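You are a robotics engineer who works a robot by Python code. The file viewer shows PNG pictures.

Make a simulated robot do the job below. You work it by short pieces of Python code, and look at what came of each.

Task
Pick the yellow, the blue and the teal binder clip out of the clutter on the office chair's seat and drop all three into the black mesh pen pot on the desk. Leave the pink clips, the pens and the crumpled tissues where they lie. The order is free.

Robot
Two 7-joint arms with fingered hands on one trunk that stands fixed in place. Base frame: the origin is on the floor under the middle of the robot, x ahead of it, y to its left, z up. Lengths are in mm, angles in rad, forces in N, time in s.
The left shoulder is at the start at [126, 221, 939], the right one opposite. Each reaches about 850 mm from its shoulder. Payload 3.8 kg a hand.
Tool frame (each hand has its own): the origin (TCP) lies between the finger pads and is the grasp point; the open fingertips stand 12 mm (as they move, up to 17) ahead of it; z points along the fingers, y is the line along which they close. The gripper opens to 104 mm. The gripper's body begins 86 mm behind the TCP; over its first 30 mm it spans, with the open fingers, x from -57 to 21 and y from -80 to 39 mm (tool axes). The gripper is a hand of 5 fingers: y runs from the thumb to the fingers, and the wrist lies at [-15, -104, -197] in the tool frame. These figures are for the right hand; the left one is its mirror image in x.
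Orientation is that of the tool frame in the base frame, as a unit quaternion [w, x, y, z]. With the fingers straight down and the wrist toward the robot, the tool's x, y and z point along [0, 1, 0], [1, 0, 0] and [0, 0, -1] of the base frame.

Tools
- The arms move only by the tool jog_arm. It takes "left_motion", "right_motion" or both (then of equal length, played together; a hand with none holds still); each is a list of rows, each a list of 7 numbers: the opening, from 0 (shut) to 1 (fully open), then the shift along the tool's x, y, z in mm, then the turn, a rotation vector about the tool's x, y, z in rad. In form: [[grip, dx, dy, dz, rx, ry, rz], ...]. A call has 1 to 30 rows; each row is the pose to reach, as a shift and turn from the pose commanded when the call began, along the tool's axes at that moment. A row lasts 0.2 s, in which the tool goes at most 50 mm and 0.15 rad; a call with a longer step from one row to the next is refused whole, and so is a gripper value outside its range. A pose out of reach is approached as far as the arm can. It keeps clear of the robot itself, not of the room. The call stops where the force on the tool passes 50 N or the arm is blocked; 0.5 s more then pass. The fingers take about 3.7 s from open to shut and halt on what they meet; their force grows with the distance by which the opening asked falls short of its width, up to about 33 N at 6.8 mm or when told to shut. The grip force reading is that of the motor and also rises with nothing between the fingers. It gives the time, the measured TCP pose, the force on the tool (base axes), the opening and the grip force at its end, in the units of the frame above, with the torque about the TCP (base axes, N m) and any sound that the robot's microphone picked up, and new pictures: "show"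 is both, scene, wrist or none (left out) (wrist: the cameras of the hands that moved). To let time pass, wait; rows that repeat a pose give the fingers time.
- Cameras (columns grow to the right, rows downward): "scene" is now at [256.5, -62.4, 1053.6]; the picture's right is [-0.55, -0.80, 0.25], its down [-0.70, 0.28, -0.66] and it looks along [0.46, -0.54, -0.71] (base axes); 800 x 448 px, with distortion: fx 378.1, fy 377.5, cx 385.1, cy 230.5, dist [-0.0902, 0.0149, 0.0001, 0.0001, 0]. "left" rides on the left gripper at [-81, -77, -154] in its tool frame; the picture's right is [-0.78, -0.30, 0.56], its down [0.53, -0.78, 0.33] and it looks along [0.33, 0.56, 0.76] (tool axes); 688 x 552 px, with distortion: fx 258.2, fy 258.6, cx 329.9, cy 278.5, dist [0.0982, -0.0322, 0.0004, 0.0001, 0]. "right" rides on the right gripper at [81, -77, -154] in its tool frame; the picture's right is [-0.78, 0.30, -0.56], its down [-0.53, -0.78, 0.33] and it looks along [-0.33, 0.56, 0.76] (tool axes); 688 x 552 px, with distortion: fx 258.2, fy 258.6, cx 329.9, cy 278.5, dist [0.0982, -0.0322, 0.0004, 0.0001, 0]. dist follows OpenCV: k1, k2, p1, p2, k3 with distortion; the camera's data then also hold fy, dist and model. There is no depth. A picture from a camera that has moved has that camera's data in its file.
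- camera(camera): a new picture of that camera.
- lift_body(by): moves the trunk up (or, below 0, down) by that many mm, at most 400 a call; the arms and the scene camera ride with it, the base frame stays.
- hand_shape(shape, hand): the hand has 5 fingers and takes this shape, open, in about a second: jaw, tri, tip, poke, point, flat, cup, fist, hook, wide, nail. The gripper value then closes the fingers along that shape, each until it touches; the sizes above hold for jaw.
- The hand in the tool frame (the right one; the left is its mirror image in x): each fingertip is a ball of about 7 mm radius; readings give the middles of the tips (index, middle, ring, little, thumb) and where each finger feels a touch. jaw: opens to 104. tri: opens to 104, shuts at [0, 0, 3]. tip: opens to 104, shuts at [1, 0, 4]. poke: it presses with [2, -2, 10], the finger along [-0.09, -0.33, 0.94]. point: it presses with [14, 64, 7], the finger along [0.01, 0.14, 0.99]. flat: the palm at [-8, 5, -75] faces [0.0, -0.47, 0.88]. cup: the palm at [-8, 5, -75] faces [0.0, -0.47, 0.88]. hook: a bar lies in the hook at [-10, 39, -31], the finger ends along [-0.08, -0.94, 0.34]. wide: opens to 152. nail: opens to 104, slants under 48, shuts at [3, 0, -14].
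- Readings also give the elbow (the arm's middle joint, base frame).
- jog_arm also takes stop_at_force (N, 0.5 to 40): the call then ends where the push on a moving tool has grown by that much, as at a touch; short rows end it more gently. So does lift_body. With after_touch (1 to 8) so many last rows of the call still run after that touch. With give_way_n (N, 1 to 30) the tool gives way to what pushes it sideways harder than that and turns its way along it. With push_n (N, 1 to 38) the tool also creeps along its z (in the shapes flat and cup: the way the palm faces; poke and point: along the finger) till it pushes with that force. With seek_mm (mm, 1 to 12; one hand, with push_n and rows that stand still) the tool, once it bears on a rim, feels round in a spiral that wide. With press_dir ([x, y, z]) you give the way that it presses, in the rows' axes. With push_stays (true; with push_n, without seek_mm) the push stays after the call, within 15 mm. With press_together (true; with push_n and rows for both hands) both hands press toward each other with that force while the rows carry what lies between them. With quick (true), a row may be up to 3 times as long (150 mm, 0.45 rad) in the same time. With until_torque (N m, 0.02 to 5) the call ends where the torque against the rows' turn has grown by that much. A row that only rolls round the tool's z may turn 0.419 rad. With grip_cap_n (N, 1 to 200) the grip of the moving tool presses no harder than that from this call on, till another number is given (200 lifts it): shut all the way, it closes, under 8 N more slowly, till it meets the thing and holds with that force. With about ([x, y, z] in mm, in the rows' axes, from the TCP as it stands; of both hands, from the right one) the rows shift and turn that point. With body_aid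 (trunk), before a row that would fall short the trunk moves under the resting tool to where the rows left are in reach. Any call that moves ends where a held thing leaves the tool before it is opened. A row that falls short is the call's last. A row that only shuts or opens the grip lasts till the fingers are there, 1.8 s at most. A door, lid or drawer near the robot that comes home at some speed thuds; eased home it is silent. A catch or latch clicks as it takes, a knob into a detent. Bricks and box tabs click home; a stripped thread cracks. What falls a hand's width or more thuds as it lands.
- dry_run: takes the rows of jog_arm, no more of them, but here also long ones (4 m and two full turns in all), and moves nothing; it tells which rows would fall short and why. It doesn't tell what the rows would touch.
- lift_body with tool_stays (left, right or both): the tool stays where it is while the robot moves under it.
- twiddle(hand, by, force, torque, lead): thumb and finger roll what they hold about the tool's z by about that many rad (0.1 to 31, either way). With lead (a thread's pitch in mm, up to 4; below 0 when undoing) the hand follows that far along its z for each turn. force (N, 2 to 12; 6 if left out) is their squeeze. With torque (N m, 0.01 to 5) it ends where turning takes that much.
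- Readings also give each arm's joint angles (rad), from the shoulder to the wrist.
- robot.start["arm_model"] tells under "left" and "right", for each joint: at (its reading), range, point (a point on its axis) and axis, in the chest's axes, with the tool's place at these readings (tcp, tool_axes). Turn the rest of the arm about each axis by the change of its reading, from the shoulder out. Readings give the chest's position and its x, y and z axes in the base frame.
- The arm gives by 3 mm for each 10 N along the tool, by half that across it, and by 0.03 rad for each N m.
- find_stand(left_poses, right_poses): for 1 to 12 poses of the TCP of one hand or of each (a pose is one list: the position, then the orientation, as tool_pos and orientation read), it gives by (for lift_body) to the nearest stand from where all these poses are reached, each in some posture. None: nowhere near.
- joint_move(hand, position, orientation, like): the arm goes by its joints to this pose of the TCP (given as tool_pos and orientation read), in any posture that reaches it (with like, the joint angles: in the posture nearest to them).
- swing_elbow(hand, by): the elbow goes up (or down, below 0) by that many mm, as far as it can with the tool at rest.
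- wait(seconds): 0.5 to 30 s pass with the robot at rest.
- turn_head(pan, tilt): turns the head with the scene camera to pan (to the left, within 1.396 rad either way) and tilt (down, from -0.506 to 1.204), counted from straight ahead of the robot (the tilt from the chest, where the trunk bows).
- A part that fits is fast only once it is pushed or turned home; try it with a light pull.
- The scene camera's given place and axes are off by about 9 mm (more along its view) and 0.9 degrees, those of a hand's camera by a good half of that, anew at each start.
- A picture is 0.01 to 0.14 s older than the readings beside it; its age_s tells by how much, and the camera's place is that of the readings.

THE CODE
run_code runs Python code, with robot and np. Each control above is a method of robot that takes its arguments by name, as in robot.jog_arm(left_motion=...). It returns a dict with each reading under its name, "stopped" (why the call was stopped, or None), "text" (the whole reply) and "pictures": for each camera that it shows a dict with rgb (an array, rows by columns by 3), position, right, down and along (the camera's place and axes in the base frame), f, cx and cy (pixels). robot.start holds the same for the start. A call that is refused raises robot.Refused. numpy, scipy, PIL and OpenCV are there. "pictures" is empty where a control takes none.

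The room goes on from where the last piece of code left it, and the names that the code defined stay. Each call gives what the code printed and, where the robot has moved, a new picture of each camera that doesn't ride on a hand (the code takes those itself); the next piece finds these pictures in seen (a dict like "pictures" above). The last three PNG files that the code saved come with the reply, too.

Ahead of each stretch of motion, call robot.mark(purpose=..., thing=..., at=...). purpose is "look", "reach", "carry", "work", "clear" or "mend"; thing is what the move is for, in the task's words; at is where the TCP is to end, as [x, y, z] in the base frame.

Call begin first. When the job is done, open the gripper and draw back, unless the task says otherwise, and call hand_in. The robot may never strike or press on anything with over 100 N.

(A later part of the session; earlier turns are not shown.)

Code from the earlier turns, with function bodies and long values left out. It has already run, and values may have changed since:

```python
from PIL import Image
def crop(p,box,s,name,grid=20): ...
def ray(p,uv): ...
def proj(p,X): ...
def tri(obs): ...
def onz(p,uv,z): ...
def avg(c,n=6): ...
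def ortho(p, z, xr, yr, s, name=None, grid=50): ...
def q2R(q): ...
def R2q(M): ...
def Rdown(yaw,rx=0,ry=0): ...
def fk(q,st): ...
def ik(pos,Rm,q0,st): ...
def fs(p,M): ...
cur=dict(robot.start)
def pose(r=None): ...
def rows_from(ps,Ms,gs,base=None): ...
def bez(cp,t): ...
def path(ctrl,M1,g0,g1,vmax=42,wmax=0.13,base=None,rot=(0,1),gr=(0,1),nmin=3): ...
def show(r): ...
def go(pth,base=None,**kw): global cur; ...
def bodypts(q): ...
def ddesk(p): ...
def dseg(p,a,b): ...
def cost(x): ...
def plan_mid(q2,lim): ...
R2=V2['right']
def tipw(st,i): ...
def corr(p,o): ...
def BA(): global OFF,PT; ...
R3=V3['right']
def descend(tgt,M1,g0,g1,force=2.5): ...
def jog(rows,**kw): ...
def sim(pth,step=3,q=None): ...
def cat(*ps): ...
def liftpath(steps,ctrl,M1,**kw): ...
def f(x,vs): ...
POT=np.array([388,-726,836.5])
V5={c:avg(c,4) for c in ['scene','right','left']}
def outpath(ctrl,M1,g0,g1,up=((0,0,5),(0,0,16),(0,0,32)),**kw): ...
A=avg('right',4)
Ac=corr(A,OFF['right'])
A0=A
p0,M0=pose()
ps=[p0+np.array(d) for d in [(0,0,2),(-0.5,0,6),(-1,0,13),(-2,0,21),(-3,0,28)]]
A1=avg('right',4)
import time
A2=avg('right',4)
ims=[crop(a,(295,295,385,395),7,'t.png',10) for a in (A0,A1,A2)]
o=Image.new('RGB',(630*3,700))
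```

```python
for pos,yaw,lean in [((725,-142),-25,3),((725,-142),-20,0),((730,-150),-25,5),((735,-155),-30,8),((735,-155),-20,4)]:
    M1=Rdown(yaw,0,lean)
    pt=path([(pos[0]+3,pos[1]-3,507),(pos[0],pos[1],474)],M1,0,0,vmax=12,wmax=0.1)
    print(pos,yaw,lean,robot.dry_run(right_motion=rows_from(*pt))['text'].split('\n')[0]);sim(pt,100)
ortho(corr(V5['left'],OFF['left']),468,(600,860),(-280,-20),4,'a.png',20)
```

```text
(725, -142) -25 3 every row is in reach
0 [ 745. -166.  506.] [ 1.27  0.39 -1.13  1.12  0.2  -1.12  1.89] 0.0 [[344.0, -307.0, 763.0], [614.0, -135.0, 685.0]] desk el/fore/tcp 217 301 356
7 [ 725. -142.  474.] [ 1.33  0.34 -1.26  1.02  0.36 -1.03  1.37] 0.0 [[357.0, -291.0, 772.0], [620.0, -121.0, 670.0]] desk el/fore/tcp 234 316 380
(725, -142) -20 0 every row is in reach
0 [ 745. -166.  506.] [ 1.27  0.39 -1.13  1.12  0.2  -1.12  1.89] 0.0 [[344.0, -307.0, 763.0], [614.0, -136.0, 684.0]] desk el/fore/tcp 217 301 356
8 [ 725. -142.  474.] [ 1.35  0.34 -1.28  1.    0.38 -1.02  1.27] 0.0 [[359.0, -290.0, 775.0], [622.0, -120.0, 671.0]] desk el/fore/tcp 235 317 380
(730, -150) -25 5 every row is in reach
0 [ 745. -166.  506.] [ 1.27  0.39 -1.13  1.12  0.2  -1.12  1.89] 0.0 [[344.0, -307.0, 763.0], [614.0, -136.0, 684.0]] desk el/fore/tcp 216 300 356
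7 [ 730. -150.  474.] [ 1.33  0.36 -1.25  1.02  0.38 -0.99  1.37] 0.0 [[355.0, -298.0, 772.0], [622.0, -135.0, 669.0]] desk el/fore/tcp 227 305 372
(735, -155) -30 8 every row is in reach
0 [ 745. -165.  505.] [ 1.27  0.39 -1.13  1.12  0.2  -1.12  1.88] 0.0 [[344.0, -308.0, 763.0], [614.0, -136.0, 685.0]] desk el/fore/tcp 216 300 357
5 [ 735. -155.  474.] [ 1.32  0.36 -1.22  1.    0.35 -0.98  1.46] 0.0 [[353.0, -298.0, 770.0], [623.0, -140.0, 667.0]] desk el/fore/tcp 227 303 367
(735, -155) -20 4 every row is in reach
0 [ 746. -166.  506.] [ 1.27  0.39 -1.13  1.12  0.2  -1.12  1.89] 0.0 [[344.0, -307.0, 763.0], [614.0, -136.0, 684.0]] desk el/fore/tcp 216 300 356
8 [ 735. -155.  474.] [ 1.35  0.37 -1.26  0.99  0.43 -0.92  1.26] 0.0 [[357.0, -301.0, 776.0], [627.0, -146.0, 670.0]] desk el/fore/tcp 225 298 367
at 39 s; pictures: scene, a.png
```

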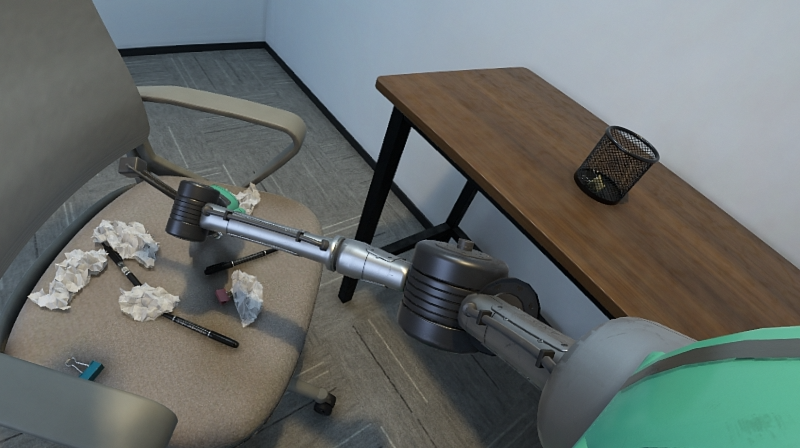

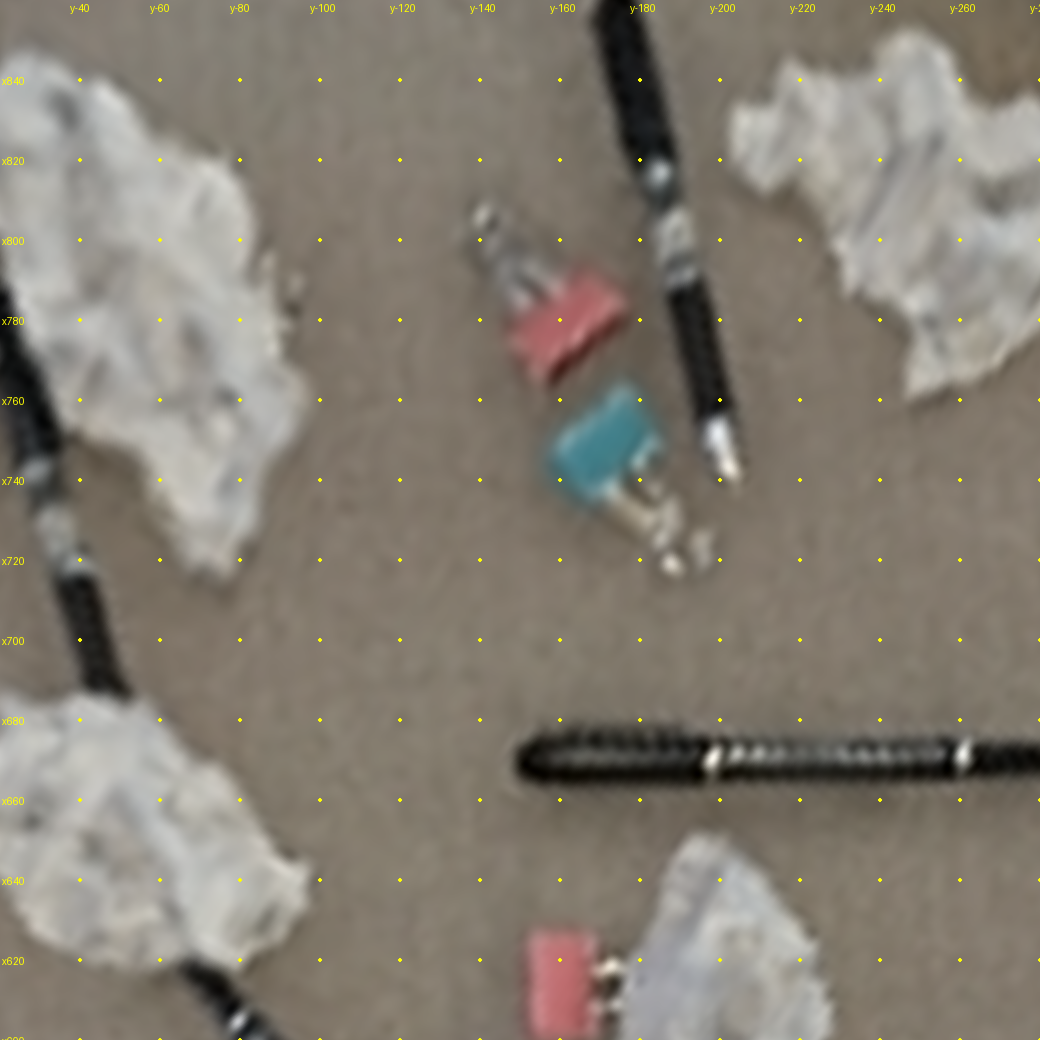

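```python
robot.mark(purpose='mend',thing='blue binder clip',at=[722,-146,475])
Mb2=Rdown(-20)
pt=path([(724,-148,505),(722,-146,500),(722,-146,485.5)],Mb2,0,0,vmax=6,wmax=0.1,rot=(0,0.8))
r=go(pt,stop_at_force=2.5)
A0=avg('right',4)
if pose()[0][2]<490:
    r=jog([[0.36,0,0,0,0,0,0]])
A1=avg('right',4)
ims=[crop(a,(285,285,395,405),7,'t.png',10) for a in (A0,A1)]
o=Image.new('RGB',(770*2,840));[o.paste(im,(770*i,0)) for i,im in enumerate(ims)];o.save('t.png')
ortho(corr(A1,OFF['right']),471,(660,780),(-210,-90),9,'b.png',10)
```

```text
time_s: 42.5
right_tool_pos: [721.9, -145.9, 485.8]
right_orientation: [-0.001, 0.819, 0.574, 0.002]
right_force: [0.0, -0.2, 1.8]
right_torque: [-0.01, -0.01, -0.02]
right_finger_gap: 16.7
right_finger_force: 8.4
right_shape: tip
right_fingertips: [[1.5, 13.2, 3.9], [-7.4, -2.0, -58.9], [-24.7, -3.7, -65.1], [-36.5, -5.3, -70.5], [0.3, -16.2, 1.9]]
right_touch: [[-4.6, 13.0, 11.3], -, -, -, [0.0, -9.8, 4.1]]
right_joint angles: [1.354, 0.38, -1.272, 1.08, 0.394, -1.049, 1.272]
right_elbow: [358.4, -303.0, 775.4]
right joints allow a turn about the tool's z of: [0.698, -0.873]
trunk travel left (down, up): [-52.0, 405.0]
chest position: [89.6, -0.1, 956.3]
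chest axes: [[0.911, 0.0, -0.4124], [0.0, 1.0, 0.0], [0.4124, 0.0, 0.911]]
head pan, tilt: [-0.649, 0.475]
time_s: 44.0
right_tool_pos: [721.8, -145.9, 485.3]
right_orientation: [-0.001, 0.819, 0.574, 0.002]
right_force: [-0.1, -1.1, -0.7]
right_mean force: [-0.02, -0.05, 0.74]
right_torque: [0.01, -0.05, -0.01]
right_finger_gap: 37.8
right_finger_force: 0.0
right_shape: tip
right_fingertips: [[0.2, 26.3, 3.7], [-9.6, -4.2, -48.5], [-25.2, -6.8, -56.2], [-36.1, -8.3, -62.4], [0.4, -27.1, 3.2]]
right_joint angles: [1.354, 0.379, -1.272, 1.079, 0.396, -1.049, 1.272]
right_elbow: [358.4, -303.0, 775.4]
right joints allow a turn about the tool's z of: [0.698, -0.873]
trunk travel left (down, up): [-52.0, 405.0]
chest position: [89.8, -0.1, 956.2]
chest axes: [[0.9109, 0.0, -0.4126], [0.0, 1.0, 0.0], [0.4126, 0.0, 0.9109]]
head pan, tilt: [-0.649, 0.475]
at 44 s; pictures: scene, t.png, b.png
```

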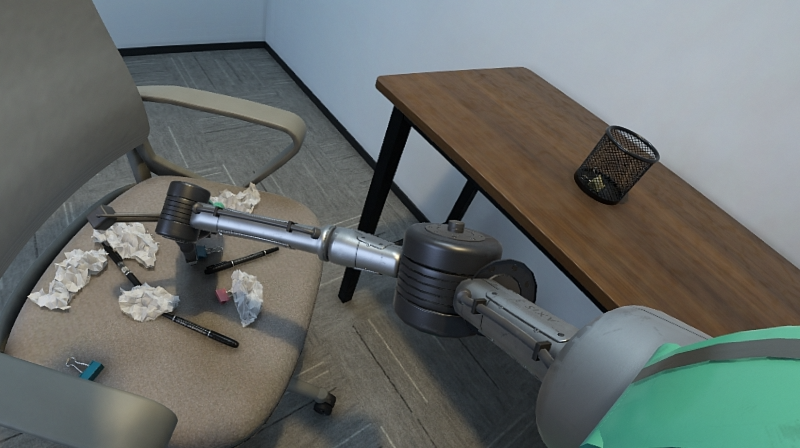

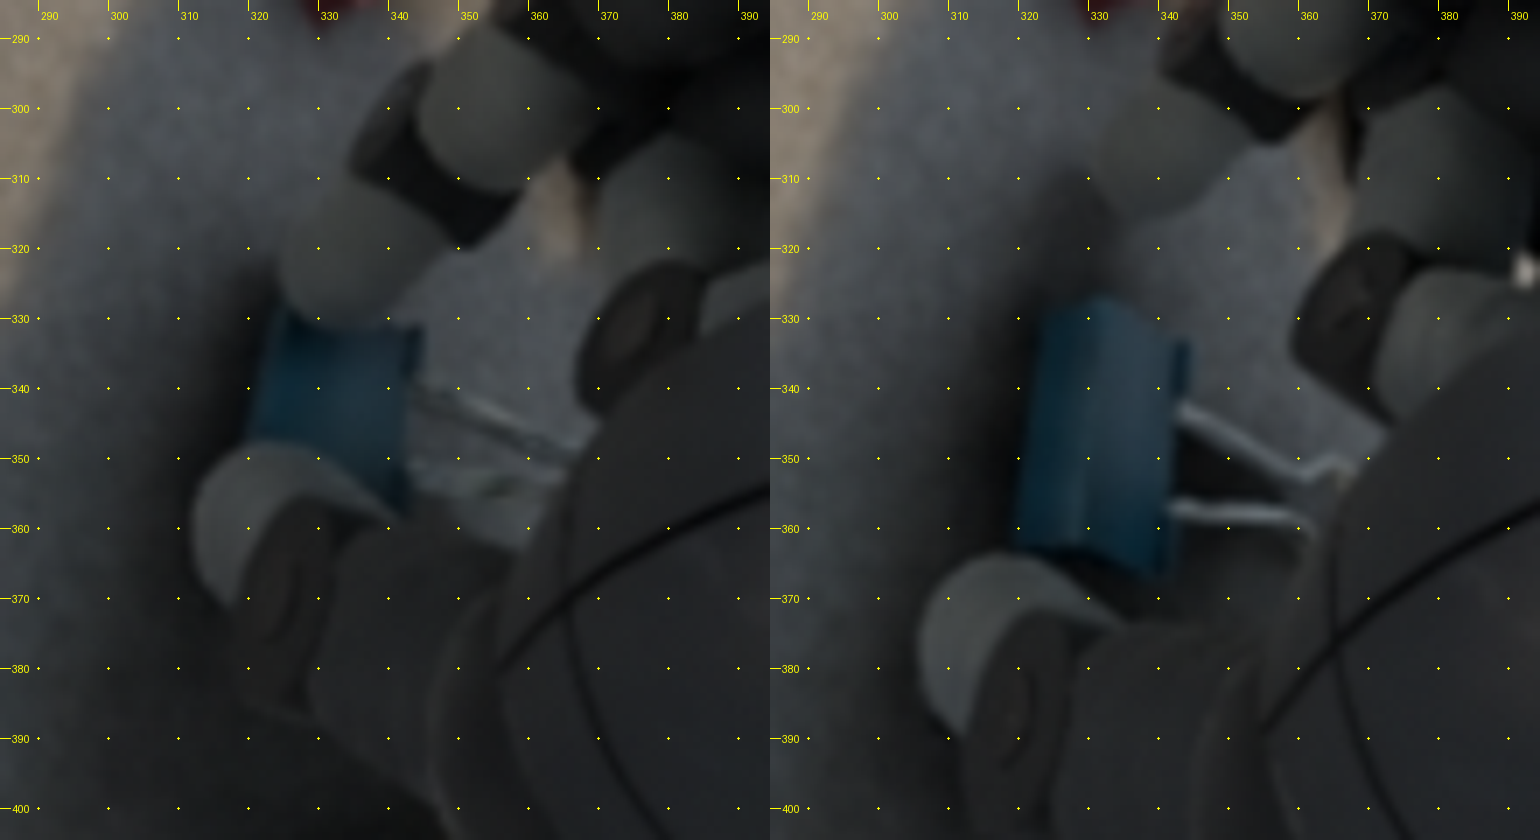

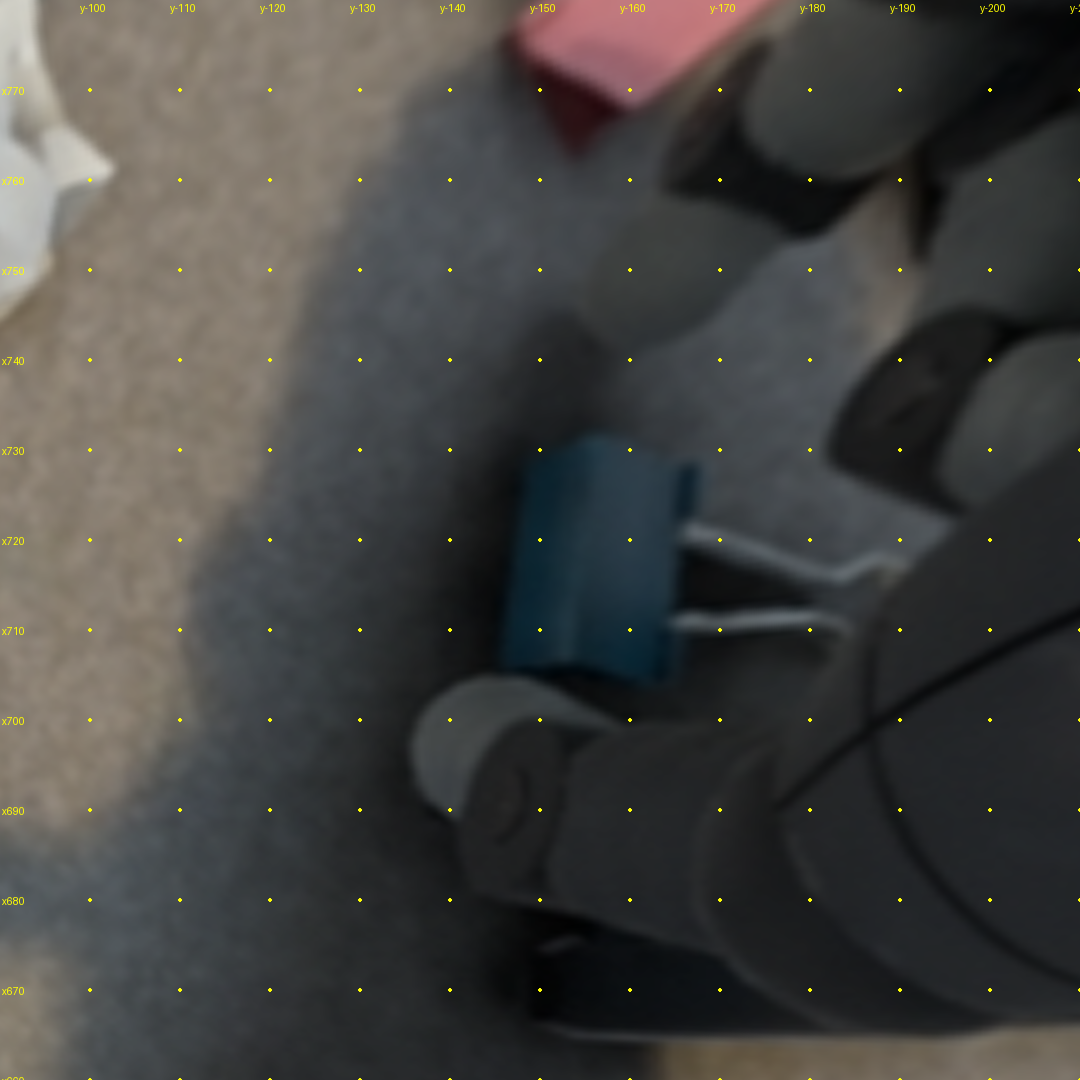

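```python
Ac=corr(A1,OFF['right'])
t1,t2,l1,l2=onz(Ac,(328,362),472.5),onz(Ac,(332,326.5),472.5),onz(Ac,(342,367.5),465.5),onz(Ac,(344.5,333),465.5)
print(t1,t2,l1,l2,onz(Ac,(319,362.5),463))
d=t2-t1+l2-l1;yaw=np.degrees(np.arctan2(d[1],d[0]));Mb2=Rdown(yaw)
c=(t1+t2)/2-1.5*Mb2[:,0]+1.2*Mb2[:,1];print(yaw,c)
robot.mark(purpose='mend',thing='blue binder clip',at=[float(c[0]),float(c[1]),475])
p0,M0=pose()
ps=[np.r_[p0[:2]+(c-p0)[:2]*w,z] for w,z in [(0.3,485),(0.65,484),(0.9,482.5),(1,481),(1,479.5),(1,478),(1,477),(1,476),(1,475.2),(1,474.4),(1,473.6)]]
Ms=[Rdown(-20+(yaw+20)*w) for w in [0.3,0.65,0.9]+[1]*8]
r=go((ps,Ms,[0.36]*11),stop_at_force=3)
A=avg('right',4);Ac=corr(A,OFF['right']);print(tipw(cur,0),tipw(cur,4),proj(Ac,[t1,t2,l1,l2]))
def bright(p,g=2.0):
    q=dict(p);q['rgb']=np.clip(p['rgb']*g,0,255).astype(np.uint8);return q
crop(bright(A),(285,285,395,405),8,'t.png',10)
ortho(bright(Ac),472,(660,780),(-210,-90),9,'b.png',10)
```

```text
[ 706.4 -151.8  472.5] [ 731.6 -154.9  472.5] [ 704.4 -169.   465.5] [ 730.3 -171.7  465.5] [ 706.8 -150.3  463. ]
-6.475526167756924 [ 720.02317594 -154.97576474  472.5       ]
time_s: 46.5
right_tool_pos: [721.0, -155.0, 477.1]
right_orientation: [0.001, 0.746, 0.666, -0.002]
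right_force: [-0.1, -0.9, 2.1]
right_torque: [0.0, -0.04, 0.0]
right_finger_gap: 37.7
right_finger_force: 0.0
right_shape: tip
right_fingertips: [[0.2, 26.3, 3.7], [-9.0, -4.1, -47.5], [-25.0, -7.1, -55.7], [-36.9, -8.8, -62.5], [0.4, -27.1, 3.2]]
right_touch: [[3.2, 27.7, 12.2], -, -, -, -]
right_joint angles: [1.342, 0.45, -1.283, 1.103, 0.489, -0.88, 1.028]
right_elbow: [349.9, -322.8, 776.9]
right joints allow a turn about the tool's z of: [1.047, -0.524]
trunk travel left (down, up): [-52.0, 405.0]
chest position: [89.5, -0.1, 956.2]
chest axes: [[0.911, 0.0, -0.4124], [0.0, 1.0, 0.0], [0.4124, 0.0, 0.911]]
head pan, tilt: [-0.649, 0.475]
stopped in row 10 (right hand): the force on the tool changed by as much as was asked; the commanded pose now lies on the row's line, as far along as the tool got
[ 747.14814439 -157.78735587  473.36835264] [ 694.11334707 -151.55479998  473.93006449] [[321.26803067 356.67841624]
 [332.71775181 322.77011826]
 [335.34899814 368.72950583]
 [344.82881129 334.62224111]]
at 46 s; pictures: scene, t.png, b.png
```

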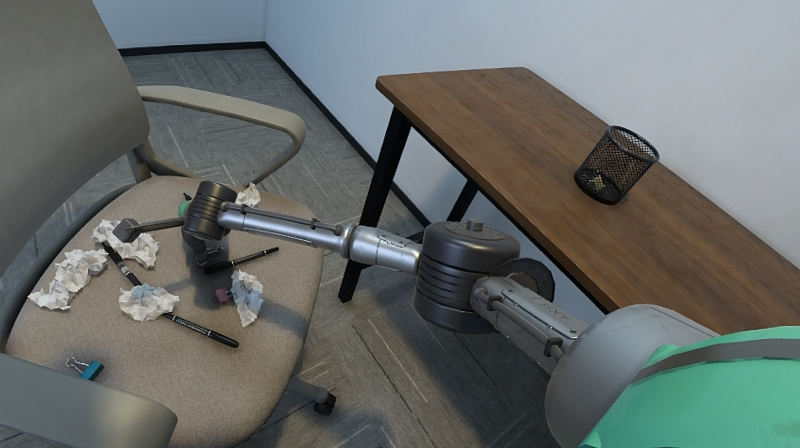

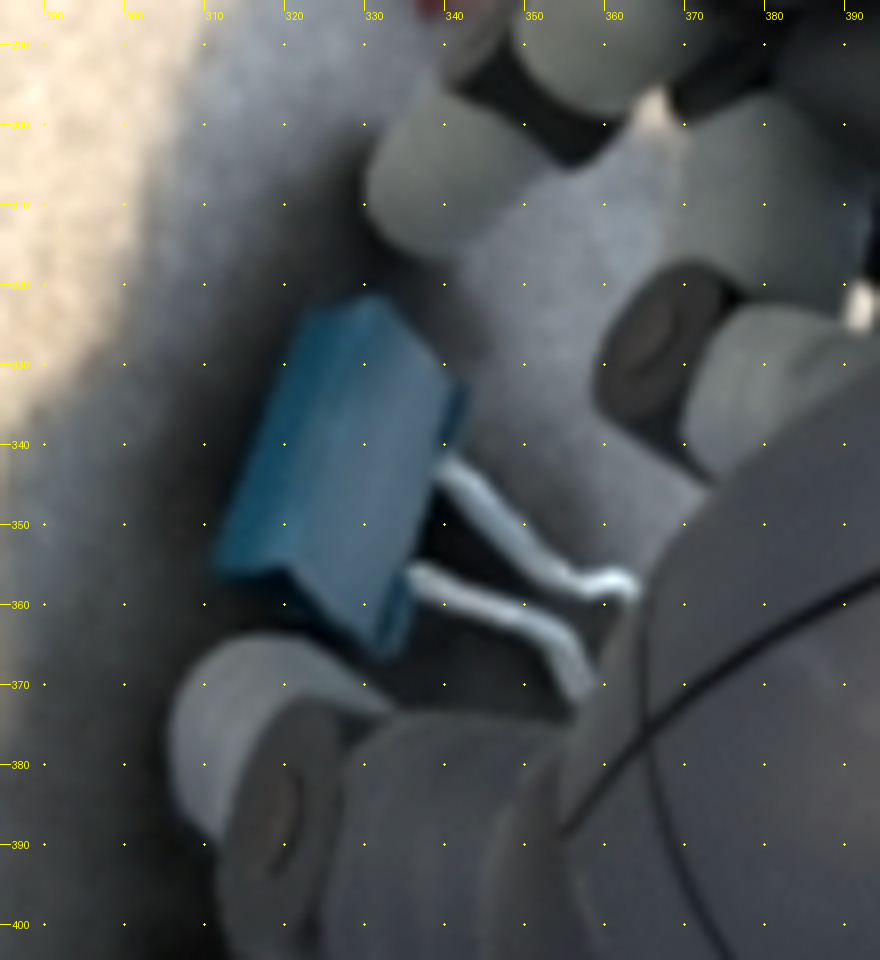

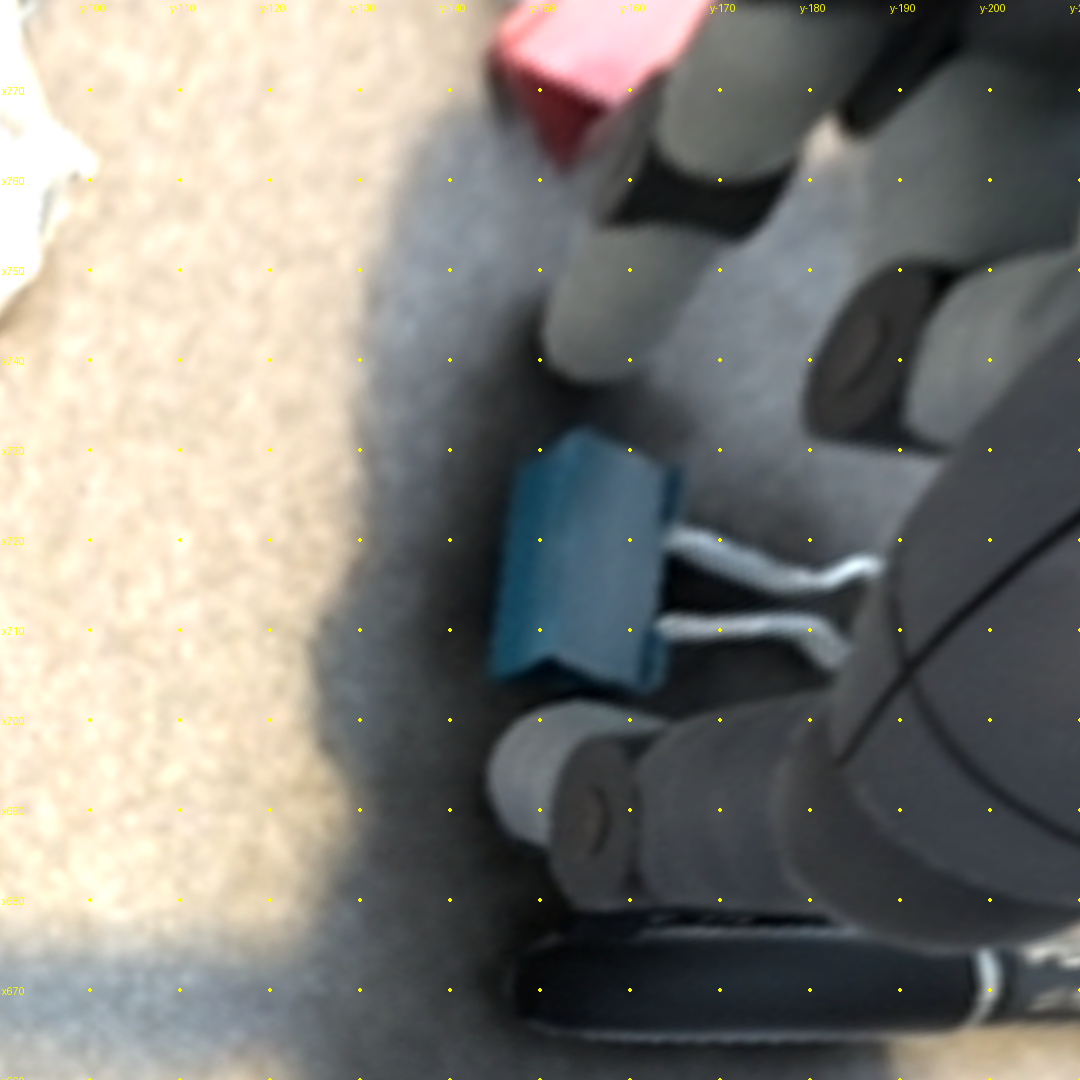

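```python
r=jog([[0.36,0.5,0,0.6,0,0,0],[0.36,0.5,0,0.8,0,0,0],[0,0.5,0,0.8,0,0,0],[0,0.5,0,0.8,0,0,0]],grip_cap_n=7,push_n=3.5)
A0=avg('right',4)
crop(bright(A0),(285,285,395,405),8,'t.png',10)
```

```text
time_s: 48.8
right_tool_pos: [720.5, -153.5, 477.9]
right_orientation: [0.001, 0.746, 0.666, -0.001]
right_force: [1.1, 1.1, 2.6]
right_mean force: [0.89, -0.15, 3.48]
right_torque: [-0.02, -0.08, 0.01]
right_finger_gap: 18.9
right_finger_force: 7.2
right_shape: tip
right_fingertips: [[-0.1, 17.1, 4.1], [-9.0, -3.2, -53.9], [-24.8, -7.3, -62.3], [-35.9, -7.1, -67.8], [-0.2, -17.9, 3.7]]
right_touch: [[1.2, 15.1, 6.3], -, -, -, [0.7, -12.0, 3.2]]
right_joint angles: [1.342, 0.449, -1.281, 1.101, 0.485, -0.88, 1.03]
right_elbow: [350.5, -323.5, 777.4]
right joints allow a turn about the tool's z of: [1.047, -0.524]
trunk travel left (down, up): [-52.0, 405.0]
chest position: [89.4, -0.1, 956.3]
chest axes: [[0.9111, 0.0, -0.4123], [0.0, 1.0, 0.0], [0.4123, 0.0001, 0.9111]]
head pan, tilt: [-0.649, 0.475]
at 49 s; pictures: scene, t.png
```

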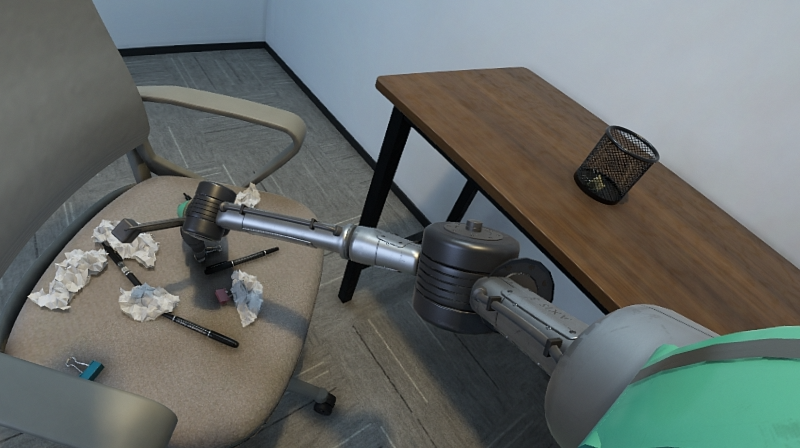

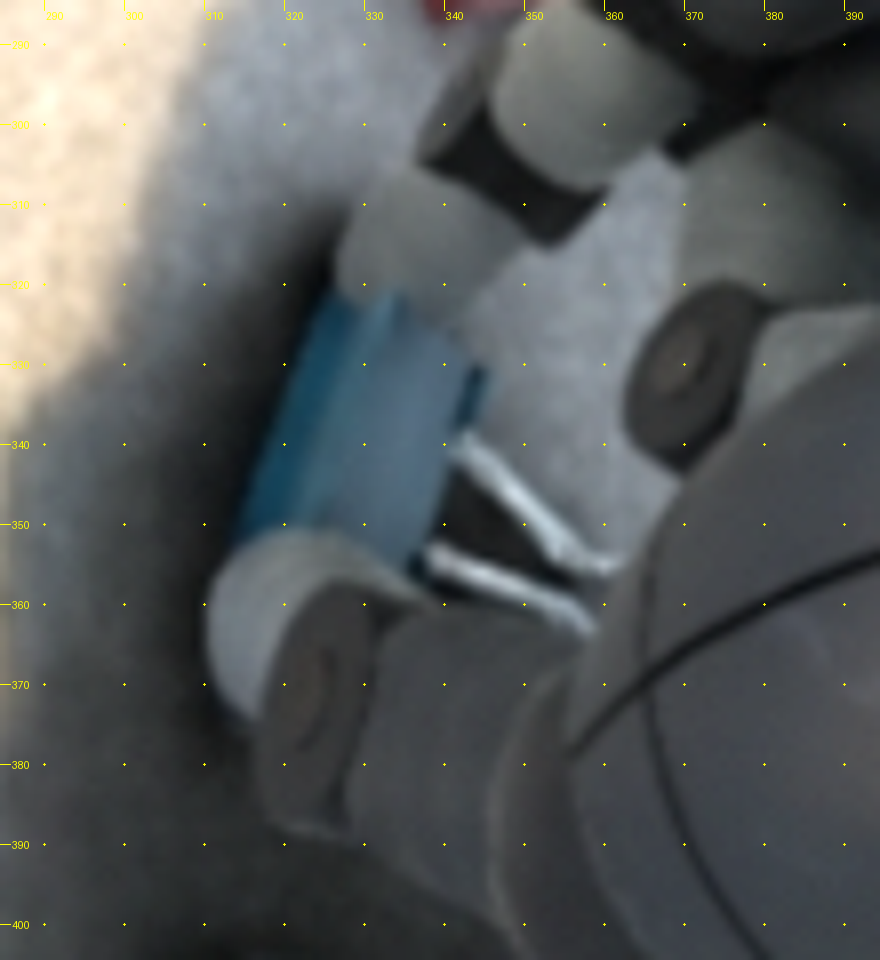

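```python
robot.mark(purpose='carry',thing='blue binder clip',at=[395,-722,840])
r=jog([[0,0,0,-d,0,0,0] for d in (2,6,13,21,28)])
A1=avg('right',4)
ims=[crop(bright(a,1.7),(285,285,395,405),7,'t.png',10) for a in (A0,A1)]
o=Image.new('RGB',(770*2,840));[o.paste(im,(770*i,0)) for i,im in enumerate(ims)];o.save('t.png')
```

```text
time_s: 50.2
right_tool_pos: [720.4, -155.0, 505.4]
right_orientation: [0.001, 0.746, 0.666, -0.002]
right_force: [0.3, 0.1, -0.4]
right_torque: [-0.02, -0.02, 0.01]
right_finger_gap: 19.0
right_finger_force: 7.0
right_shape: tip
right_fingertips: [[-0.1, 17.1, 4.1], [-8.4, -1.7, -59.7], [-25.0, -4.1, -66.0], [-37.7, -4.9, -69.6], [-0.2, -16.7, 2.8]]
right_touch: [[0.5, 13.2, 3.6], -, -, -, [0.0, -11.5, 3.1]]
right_joint angles: [1.363, 0.49, -1.258, 1.189, 0.51, -0.948, 1.014]
right_elbow: [347.4, -334.9, 786.5]
right joints allow a turn about the tool's z of: [1.047, -1.222]
trunk travel left (down, up): [-52.0, 405.0]
chest position: [89.7, -0.1, 956.3]
chest axes: [[0.911, 0.0, -0.4125], [0.0, 1.0, 0.0], [0.4125, 0.0, 0.911]]
head pan, tilt: [-0.649, 0.475]
at 50 s; pictures: scene, t.png
```

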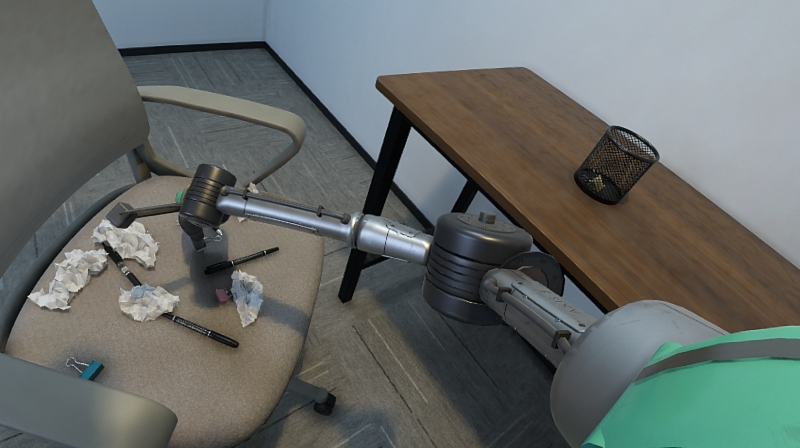

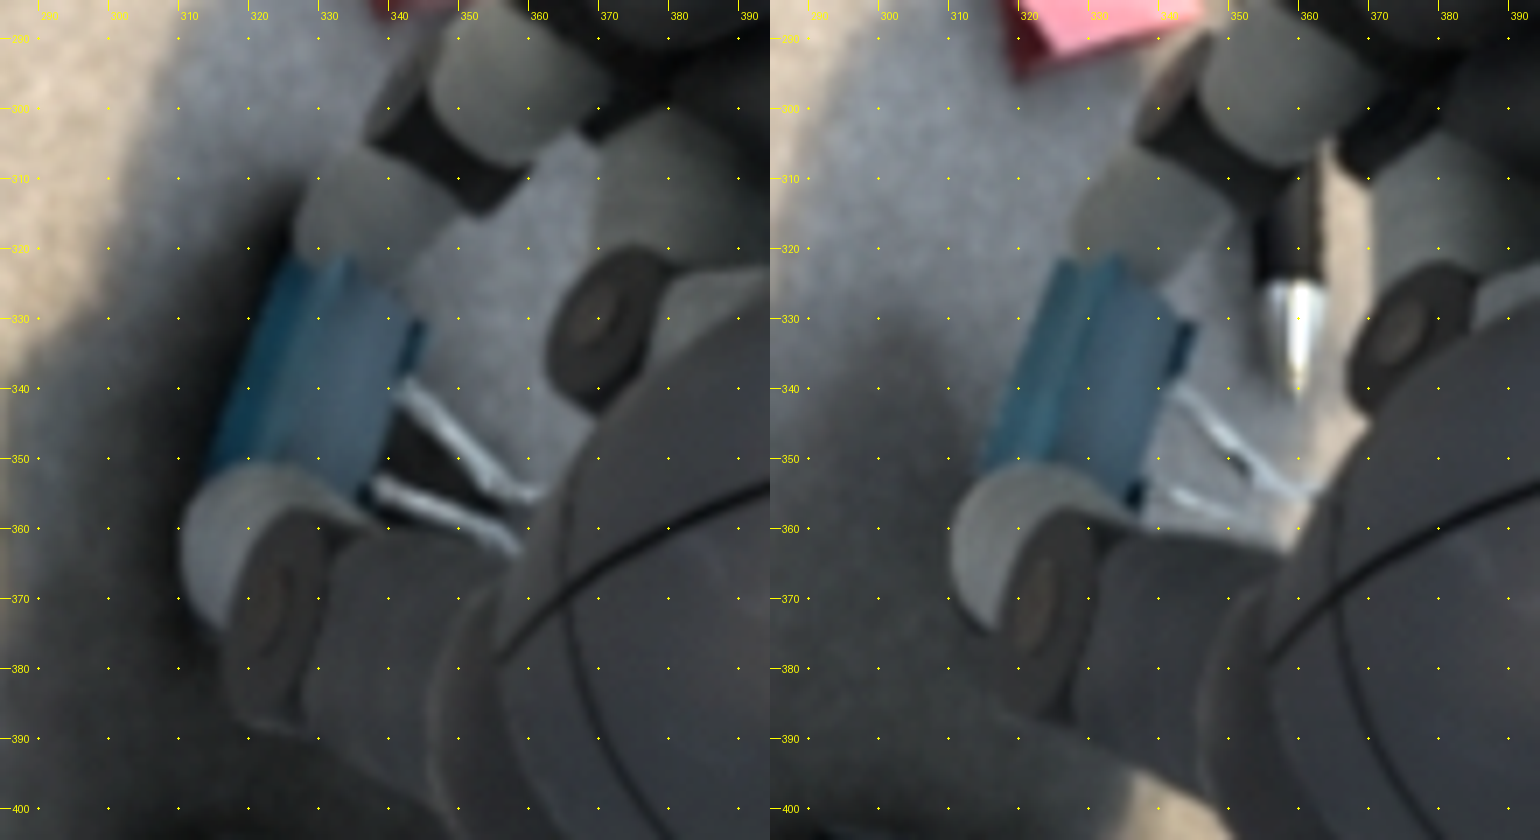

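```python
Mp=Rdown(-6.5);drop=POT+13*Mp[:,0]+3*Mp[:,1]+[0,0,8]
pt=path([(716,-160,720),(680,-330,940),(470,-660,915),drop+[0,0,32]],Mp,0,0,vmax=45);print(len(pt[0]));qq=sim(pt,4)
t=robot.dry_run(right_motion=rows_from(*pt))['text'];print(t)
if t.startswith('every'):
    robot.mark(purpose='carry',thing='blue binder clip',at=drop.tolist())
    r=go(pt)
    if not r['stopped']:
        r=go(path([drop],Mp,0,0,vmax=14))
    V7={c:avg(c,4) for c in ['scene','right']}; V7['st']=dict(cur)
    crop(V7['right'],(200,240,460,480),4,'a.png',20)
    crop(V7['scene'],(560,60,720,220),6,'b.png',20)
```

```text
26
0 [ 720. -155.  509.] [ 1.37  0.49 -1.26  1.2   0.51 -0.95  1.01] 0.0 [[350.0, -334.0, 788.0], [615.0, -157.0, 706.0]] desk el/fore/tcp 195 276 367
4 [ 716. -166.  589.] [ 1.44  0.61 -1.21  1.41  0.61 -1.12  0.97] 0.0 [[349.0, -366.0, 815.0], [611.0, -169.0, 787.0]] desk el/fore/tcp 176 263 356
8 [ 688. -241.  737.] [ 1.59  0.88 -1.06  1.68  0.86 -1.34  0.82] 0.0 [[320.0, -431.0, 872.0], [583.0, -243.0, 934.0]] desk el/fore/tcp 164 250 281
12 [ 628. -369.  840.] [ 1.65  1.25 -0.89  1.79  1.18 -1.4   0.57] 0.0 [[240.0, -491.0, 919.0], [523.0, -372.0, 1038.0]] desk el/fore/tcp 187 260 186
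16 [ 545. -515.  890.] [ 1.66  1.63 -0.83  1.69  1.52 -1.34  0.18] 0.0 [[138.0, -514.0, 957.0], [440.0, -518.0, 1088.0]] desk el/fore/tcp 222 287 155
20 [ 450. -654.  894.] [ 1.71  1.85 -0.94  1.41  1.77 -1.32 -0.28] 0.0 [[75.0, -508.0, 973.0], [344.0, -657.0, 1092.0]] desk el/fore/tcp 238 297 159
24 [ 395. -712.  878.] [ 1.75  1.91 -1.03  1.25  1.87 -1.32 -0.52] 0.0 [[57.0, -505.0, 973.0], [290.0, -715.0, 1075.0]] desk el/fore/tcp 239 289 143
25 [ 392. -713.  876.] [ 1.75  1.92 -1.04  1.25  1.88 -1.32 -0.52] 0.0 [[56.0, -504.0, 973.0], [287.0, -717.0, 1074.0]] desk el/fore/tcp 239 288 142
every row is in reach
right fingertips at the last pose, as now bent (base frame): [[410.0, -717.0, 869.0], [390.0, -724.0, 932.0], [387.0, -740.0, 939.0], [384.0, -752.0, 943.0], [376.0, -713.0, 870.0]]
time_s: 55.7
right_tool_pos: [393.0, -715.9, 873.9]
right_orientation: [-0.004, 0.746, 0.665, -0.001]
right_force: [0.3, 0.3, 0.2]
right_torque: [0.03, 0.0, -0.01]
right_finger_gap: 19.7
right_finger_force: 6.9
right_shape: tip
right_fingertips: [[-0.4, 18.7, 4.9], [-8.4, -1.7, -59.7], [-25.0, -4.1, -66.0], [-37.7, -4.9, -69.6], [-0.2, -16.7, 2.8]]
right_touch: [[-0.3, 13.8, 3.4], -, -, -, [0.2, -11.4, 3.2]]
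right_joint angles: [1.703, 1.918, -1.018, 1.234, 1.899, -1.314, -0.534]
right_elbow: [56.9, -504.2, 977.8]
right joints allow a turn about the tool's z of: [1.92, -0.698]
trunk travel left (down, up): [-52.0, 405.0]
chest position: [89.8, -0.9, 954.6]
chest axes: [[0.9116, 0.0001, -0.411], [0.0, 1.0, 0.0002], [0.411, -0.0002, 0.9116]]
head pan, tilt: [-0.649, 0.475]
time_s: 56.7
right_tool_pos: [393.7, -712.9, 843.9]
right_orientation: [0.002, 0.746, 0.666, -0.001]
right_force: [-0.3, -0.8, -0.7]
right_torque: [0.02, 0.0, -0.01]
right_finger_gap: 19.7
right_finger_force: 6.8
right_shape: tip
right_fingertips: [[-0.4, 18.7, 4.9], [-8.4, -1.7, -59.7], [-25.0, -4.1, -66.0], [-37.7, -4.9, -69.6], [-0.2, -16.7, 2.8]]
right_touch: [[-0.4, 13.5, 3.2], -, -, -, [0.5, -10.7, 3.5]]
right_joint angles: [1.721, 1.96, -1.138, 1.299, 1.946, -1.21, -0.548]
right_elbow: [43.1, -500.9, 975.4]
right joints allow a turn about the tool's z of: [2.094, -0.873]
trunk travel left (down, up): [-52.0, 405.0]
chest position: [89.9, -0.9, 954.6]
chest axes: [[0.9116, 0.0001, -0.4111], [0.0, 1.0, 0.0002], [0.4111, -0.0002, 0.9116]]
head pan, tilt: [-0.649, 0.475]
at 57 s; pictures: scene, a.png, b.png
```

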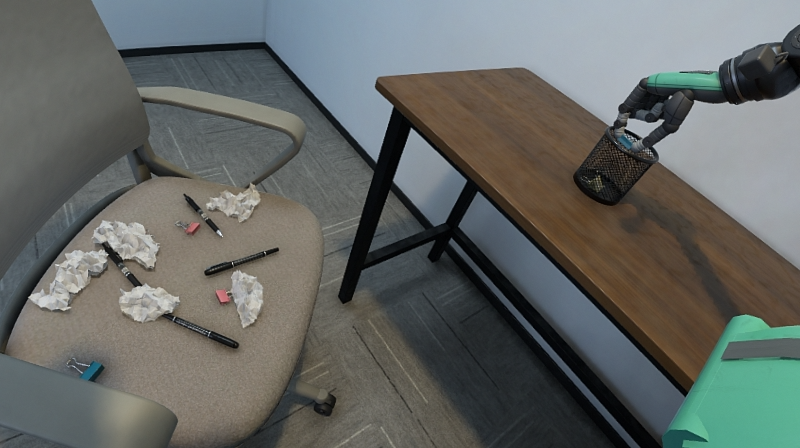

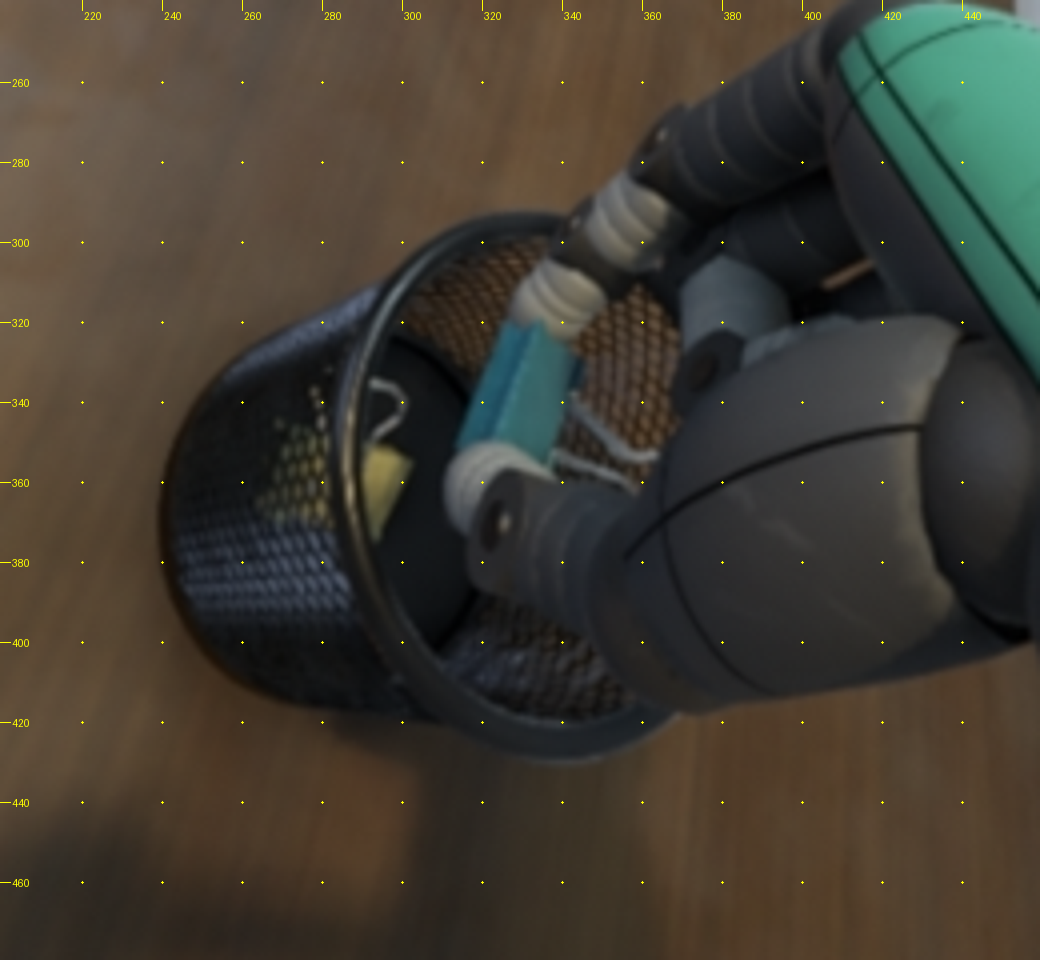

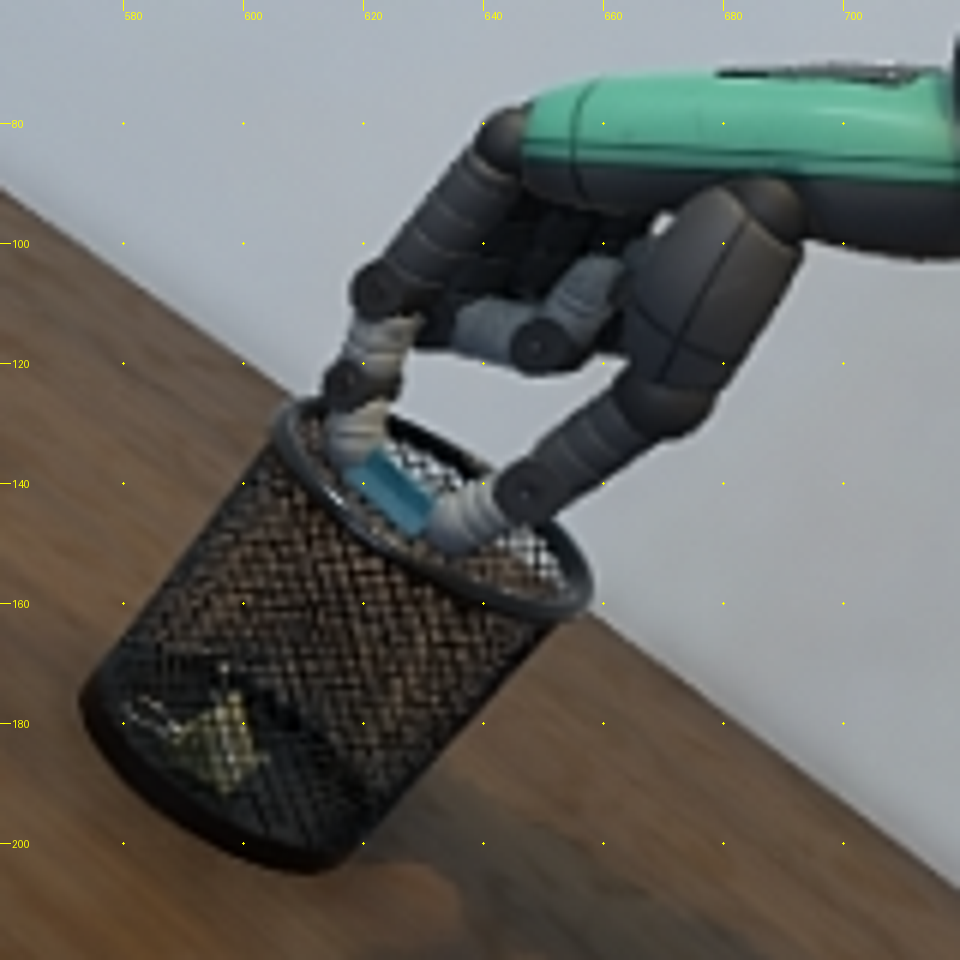

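```python
robot.mark(purpose='clear',thing='blue binder clip',at=drop.tolist())
r=jog([[0.32,0,0,0,0,0,0]])
V8={c:avg(c,6) for c in ['scene','right','left']}; V8['st']=dict(cur)
crop(V8['right'],(200,240,460,480),3,'a.png',20)
ims=[crop(bright(V8['scene'],1.5),(60,345,110,390),16,'t.png',5),crop(bright(V8['left'],1.5),(400,335,450,380),16,'t.png',5),crop(bright(R2,1.5),(50,252,100,297),16,'t.png',5),crop(bright(R3,1.5),(0,235,114,338),7,'t.png',10)]
o=Image.new('RGB',(1600,1440));[o.paste(im,(800*(i%2),720*(i//2))) for i,im in enumerate(ims)];o.save('t.png')
```

```text
time_s: 58.4
right_tool_pos: [393.5, -712.9, 844.2]
right_orientation: [0.002, 0.747, 0.665, -0.001]
right_force: [0.0, 0.2, -0.3]
right_mean force: [-0.08, -0.3, 0.07]
right_torque: [0.01, -0.01, 0.0]
right_finger_gap: 30.7
right_finger_force: 0.0
right_shape: tip
right_fingertips: [[-0.1, 24.0, 3.7], [-7.3, -5.0, -49.0], [-25.2, -5.9, -56.2], [-36.0, -8.9, -61.8], [0.2, -23.9, 2.9]]
right_joint angles: [1.721, 1.96, -1.136, 1.299, 1.946, -1.21, -0.546]
right_elbow: [43.1, -500.9, 975.4]
right joints allow a turn about the tool's z of: [2.094, -0.873]
trunk travel left (down, up): [-52.0, 405.0]
chest position: [89.8, -0.9, 954.6]
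chest axes: [[0.9116, 0.0001, -0.411], [0.0, 1.0, 0.0002], [0.411, -0.0002, 0.9116]]
head pan, tilt: [-0.649, 0.475]
at 58 s; pictures: scene, a.png, t.png
```

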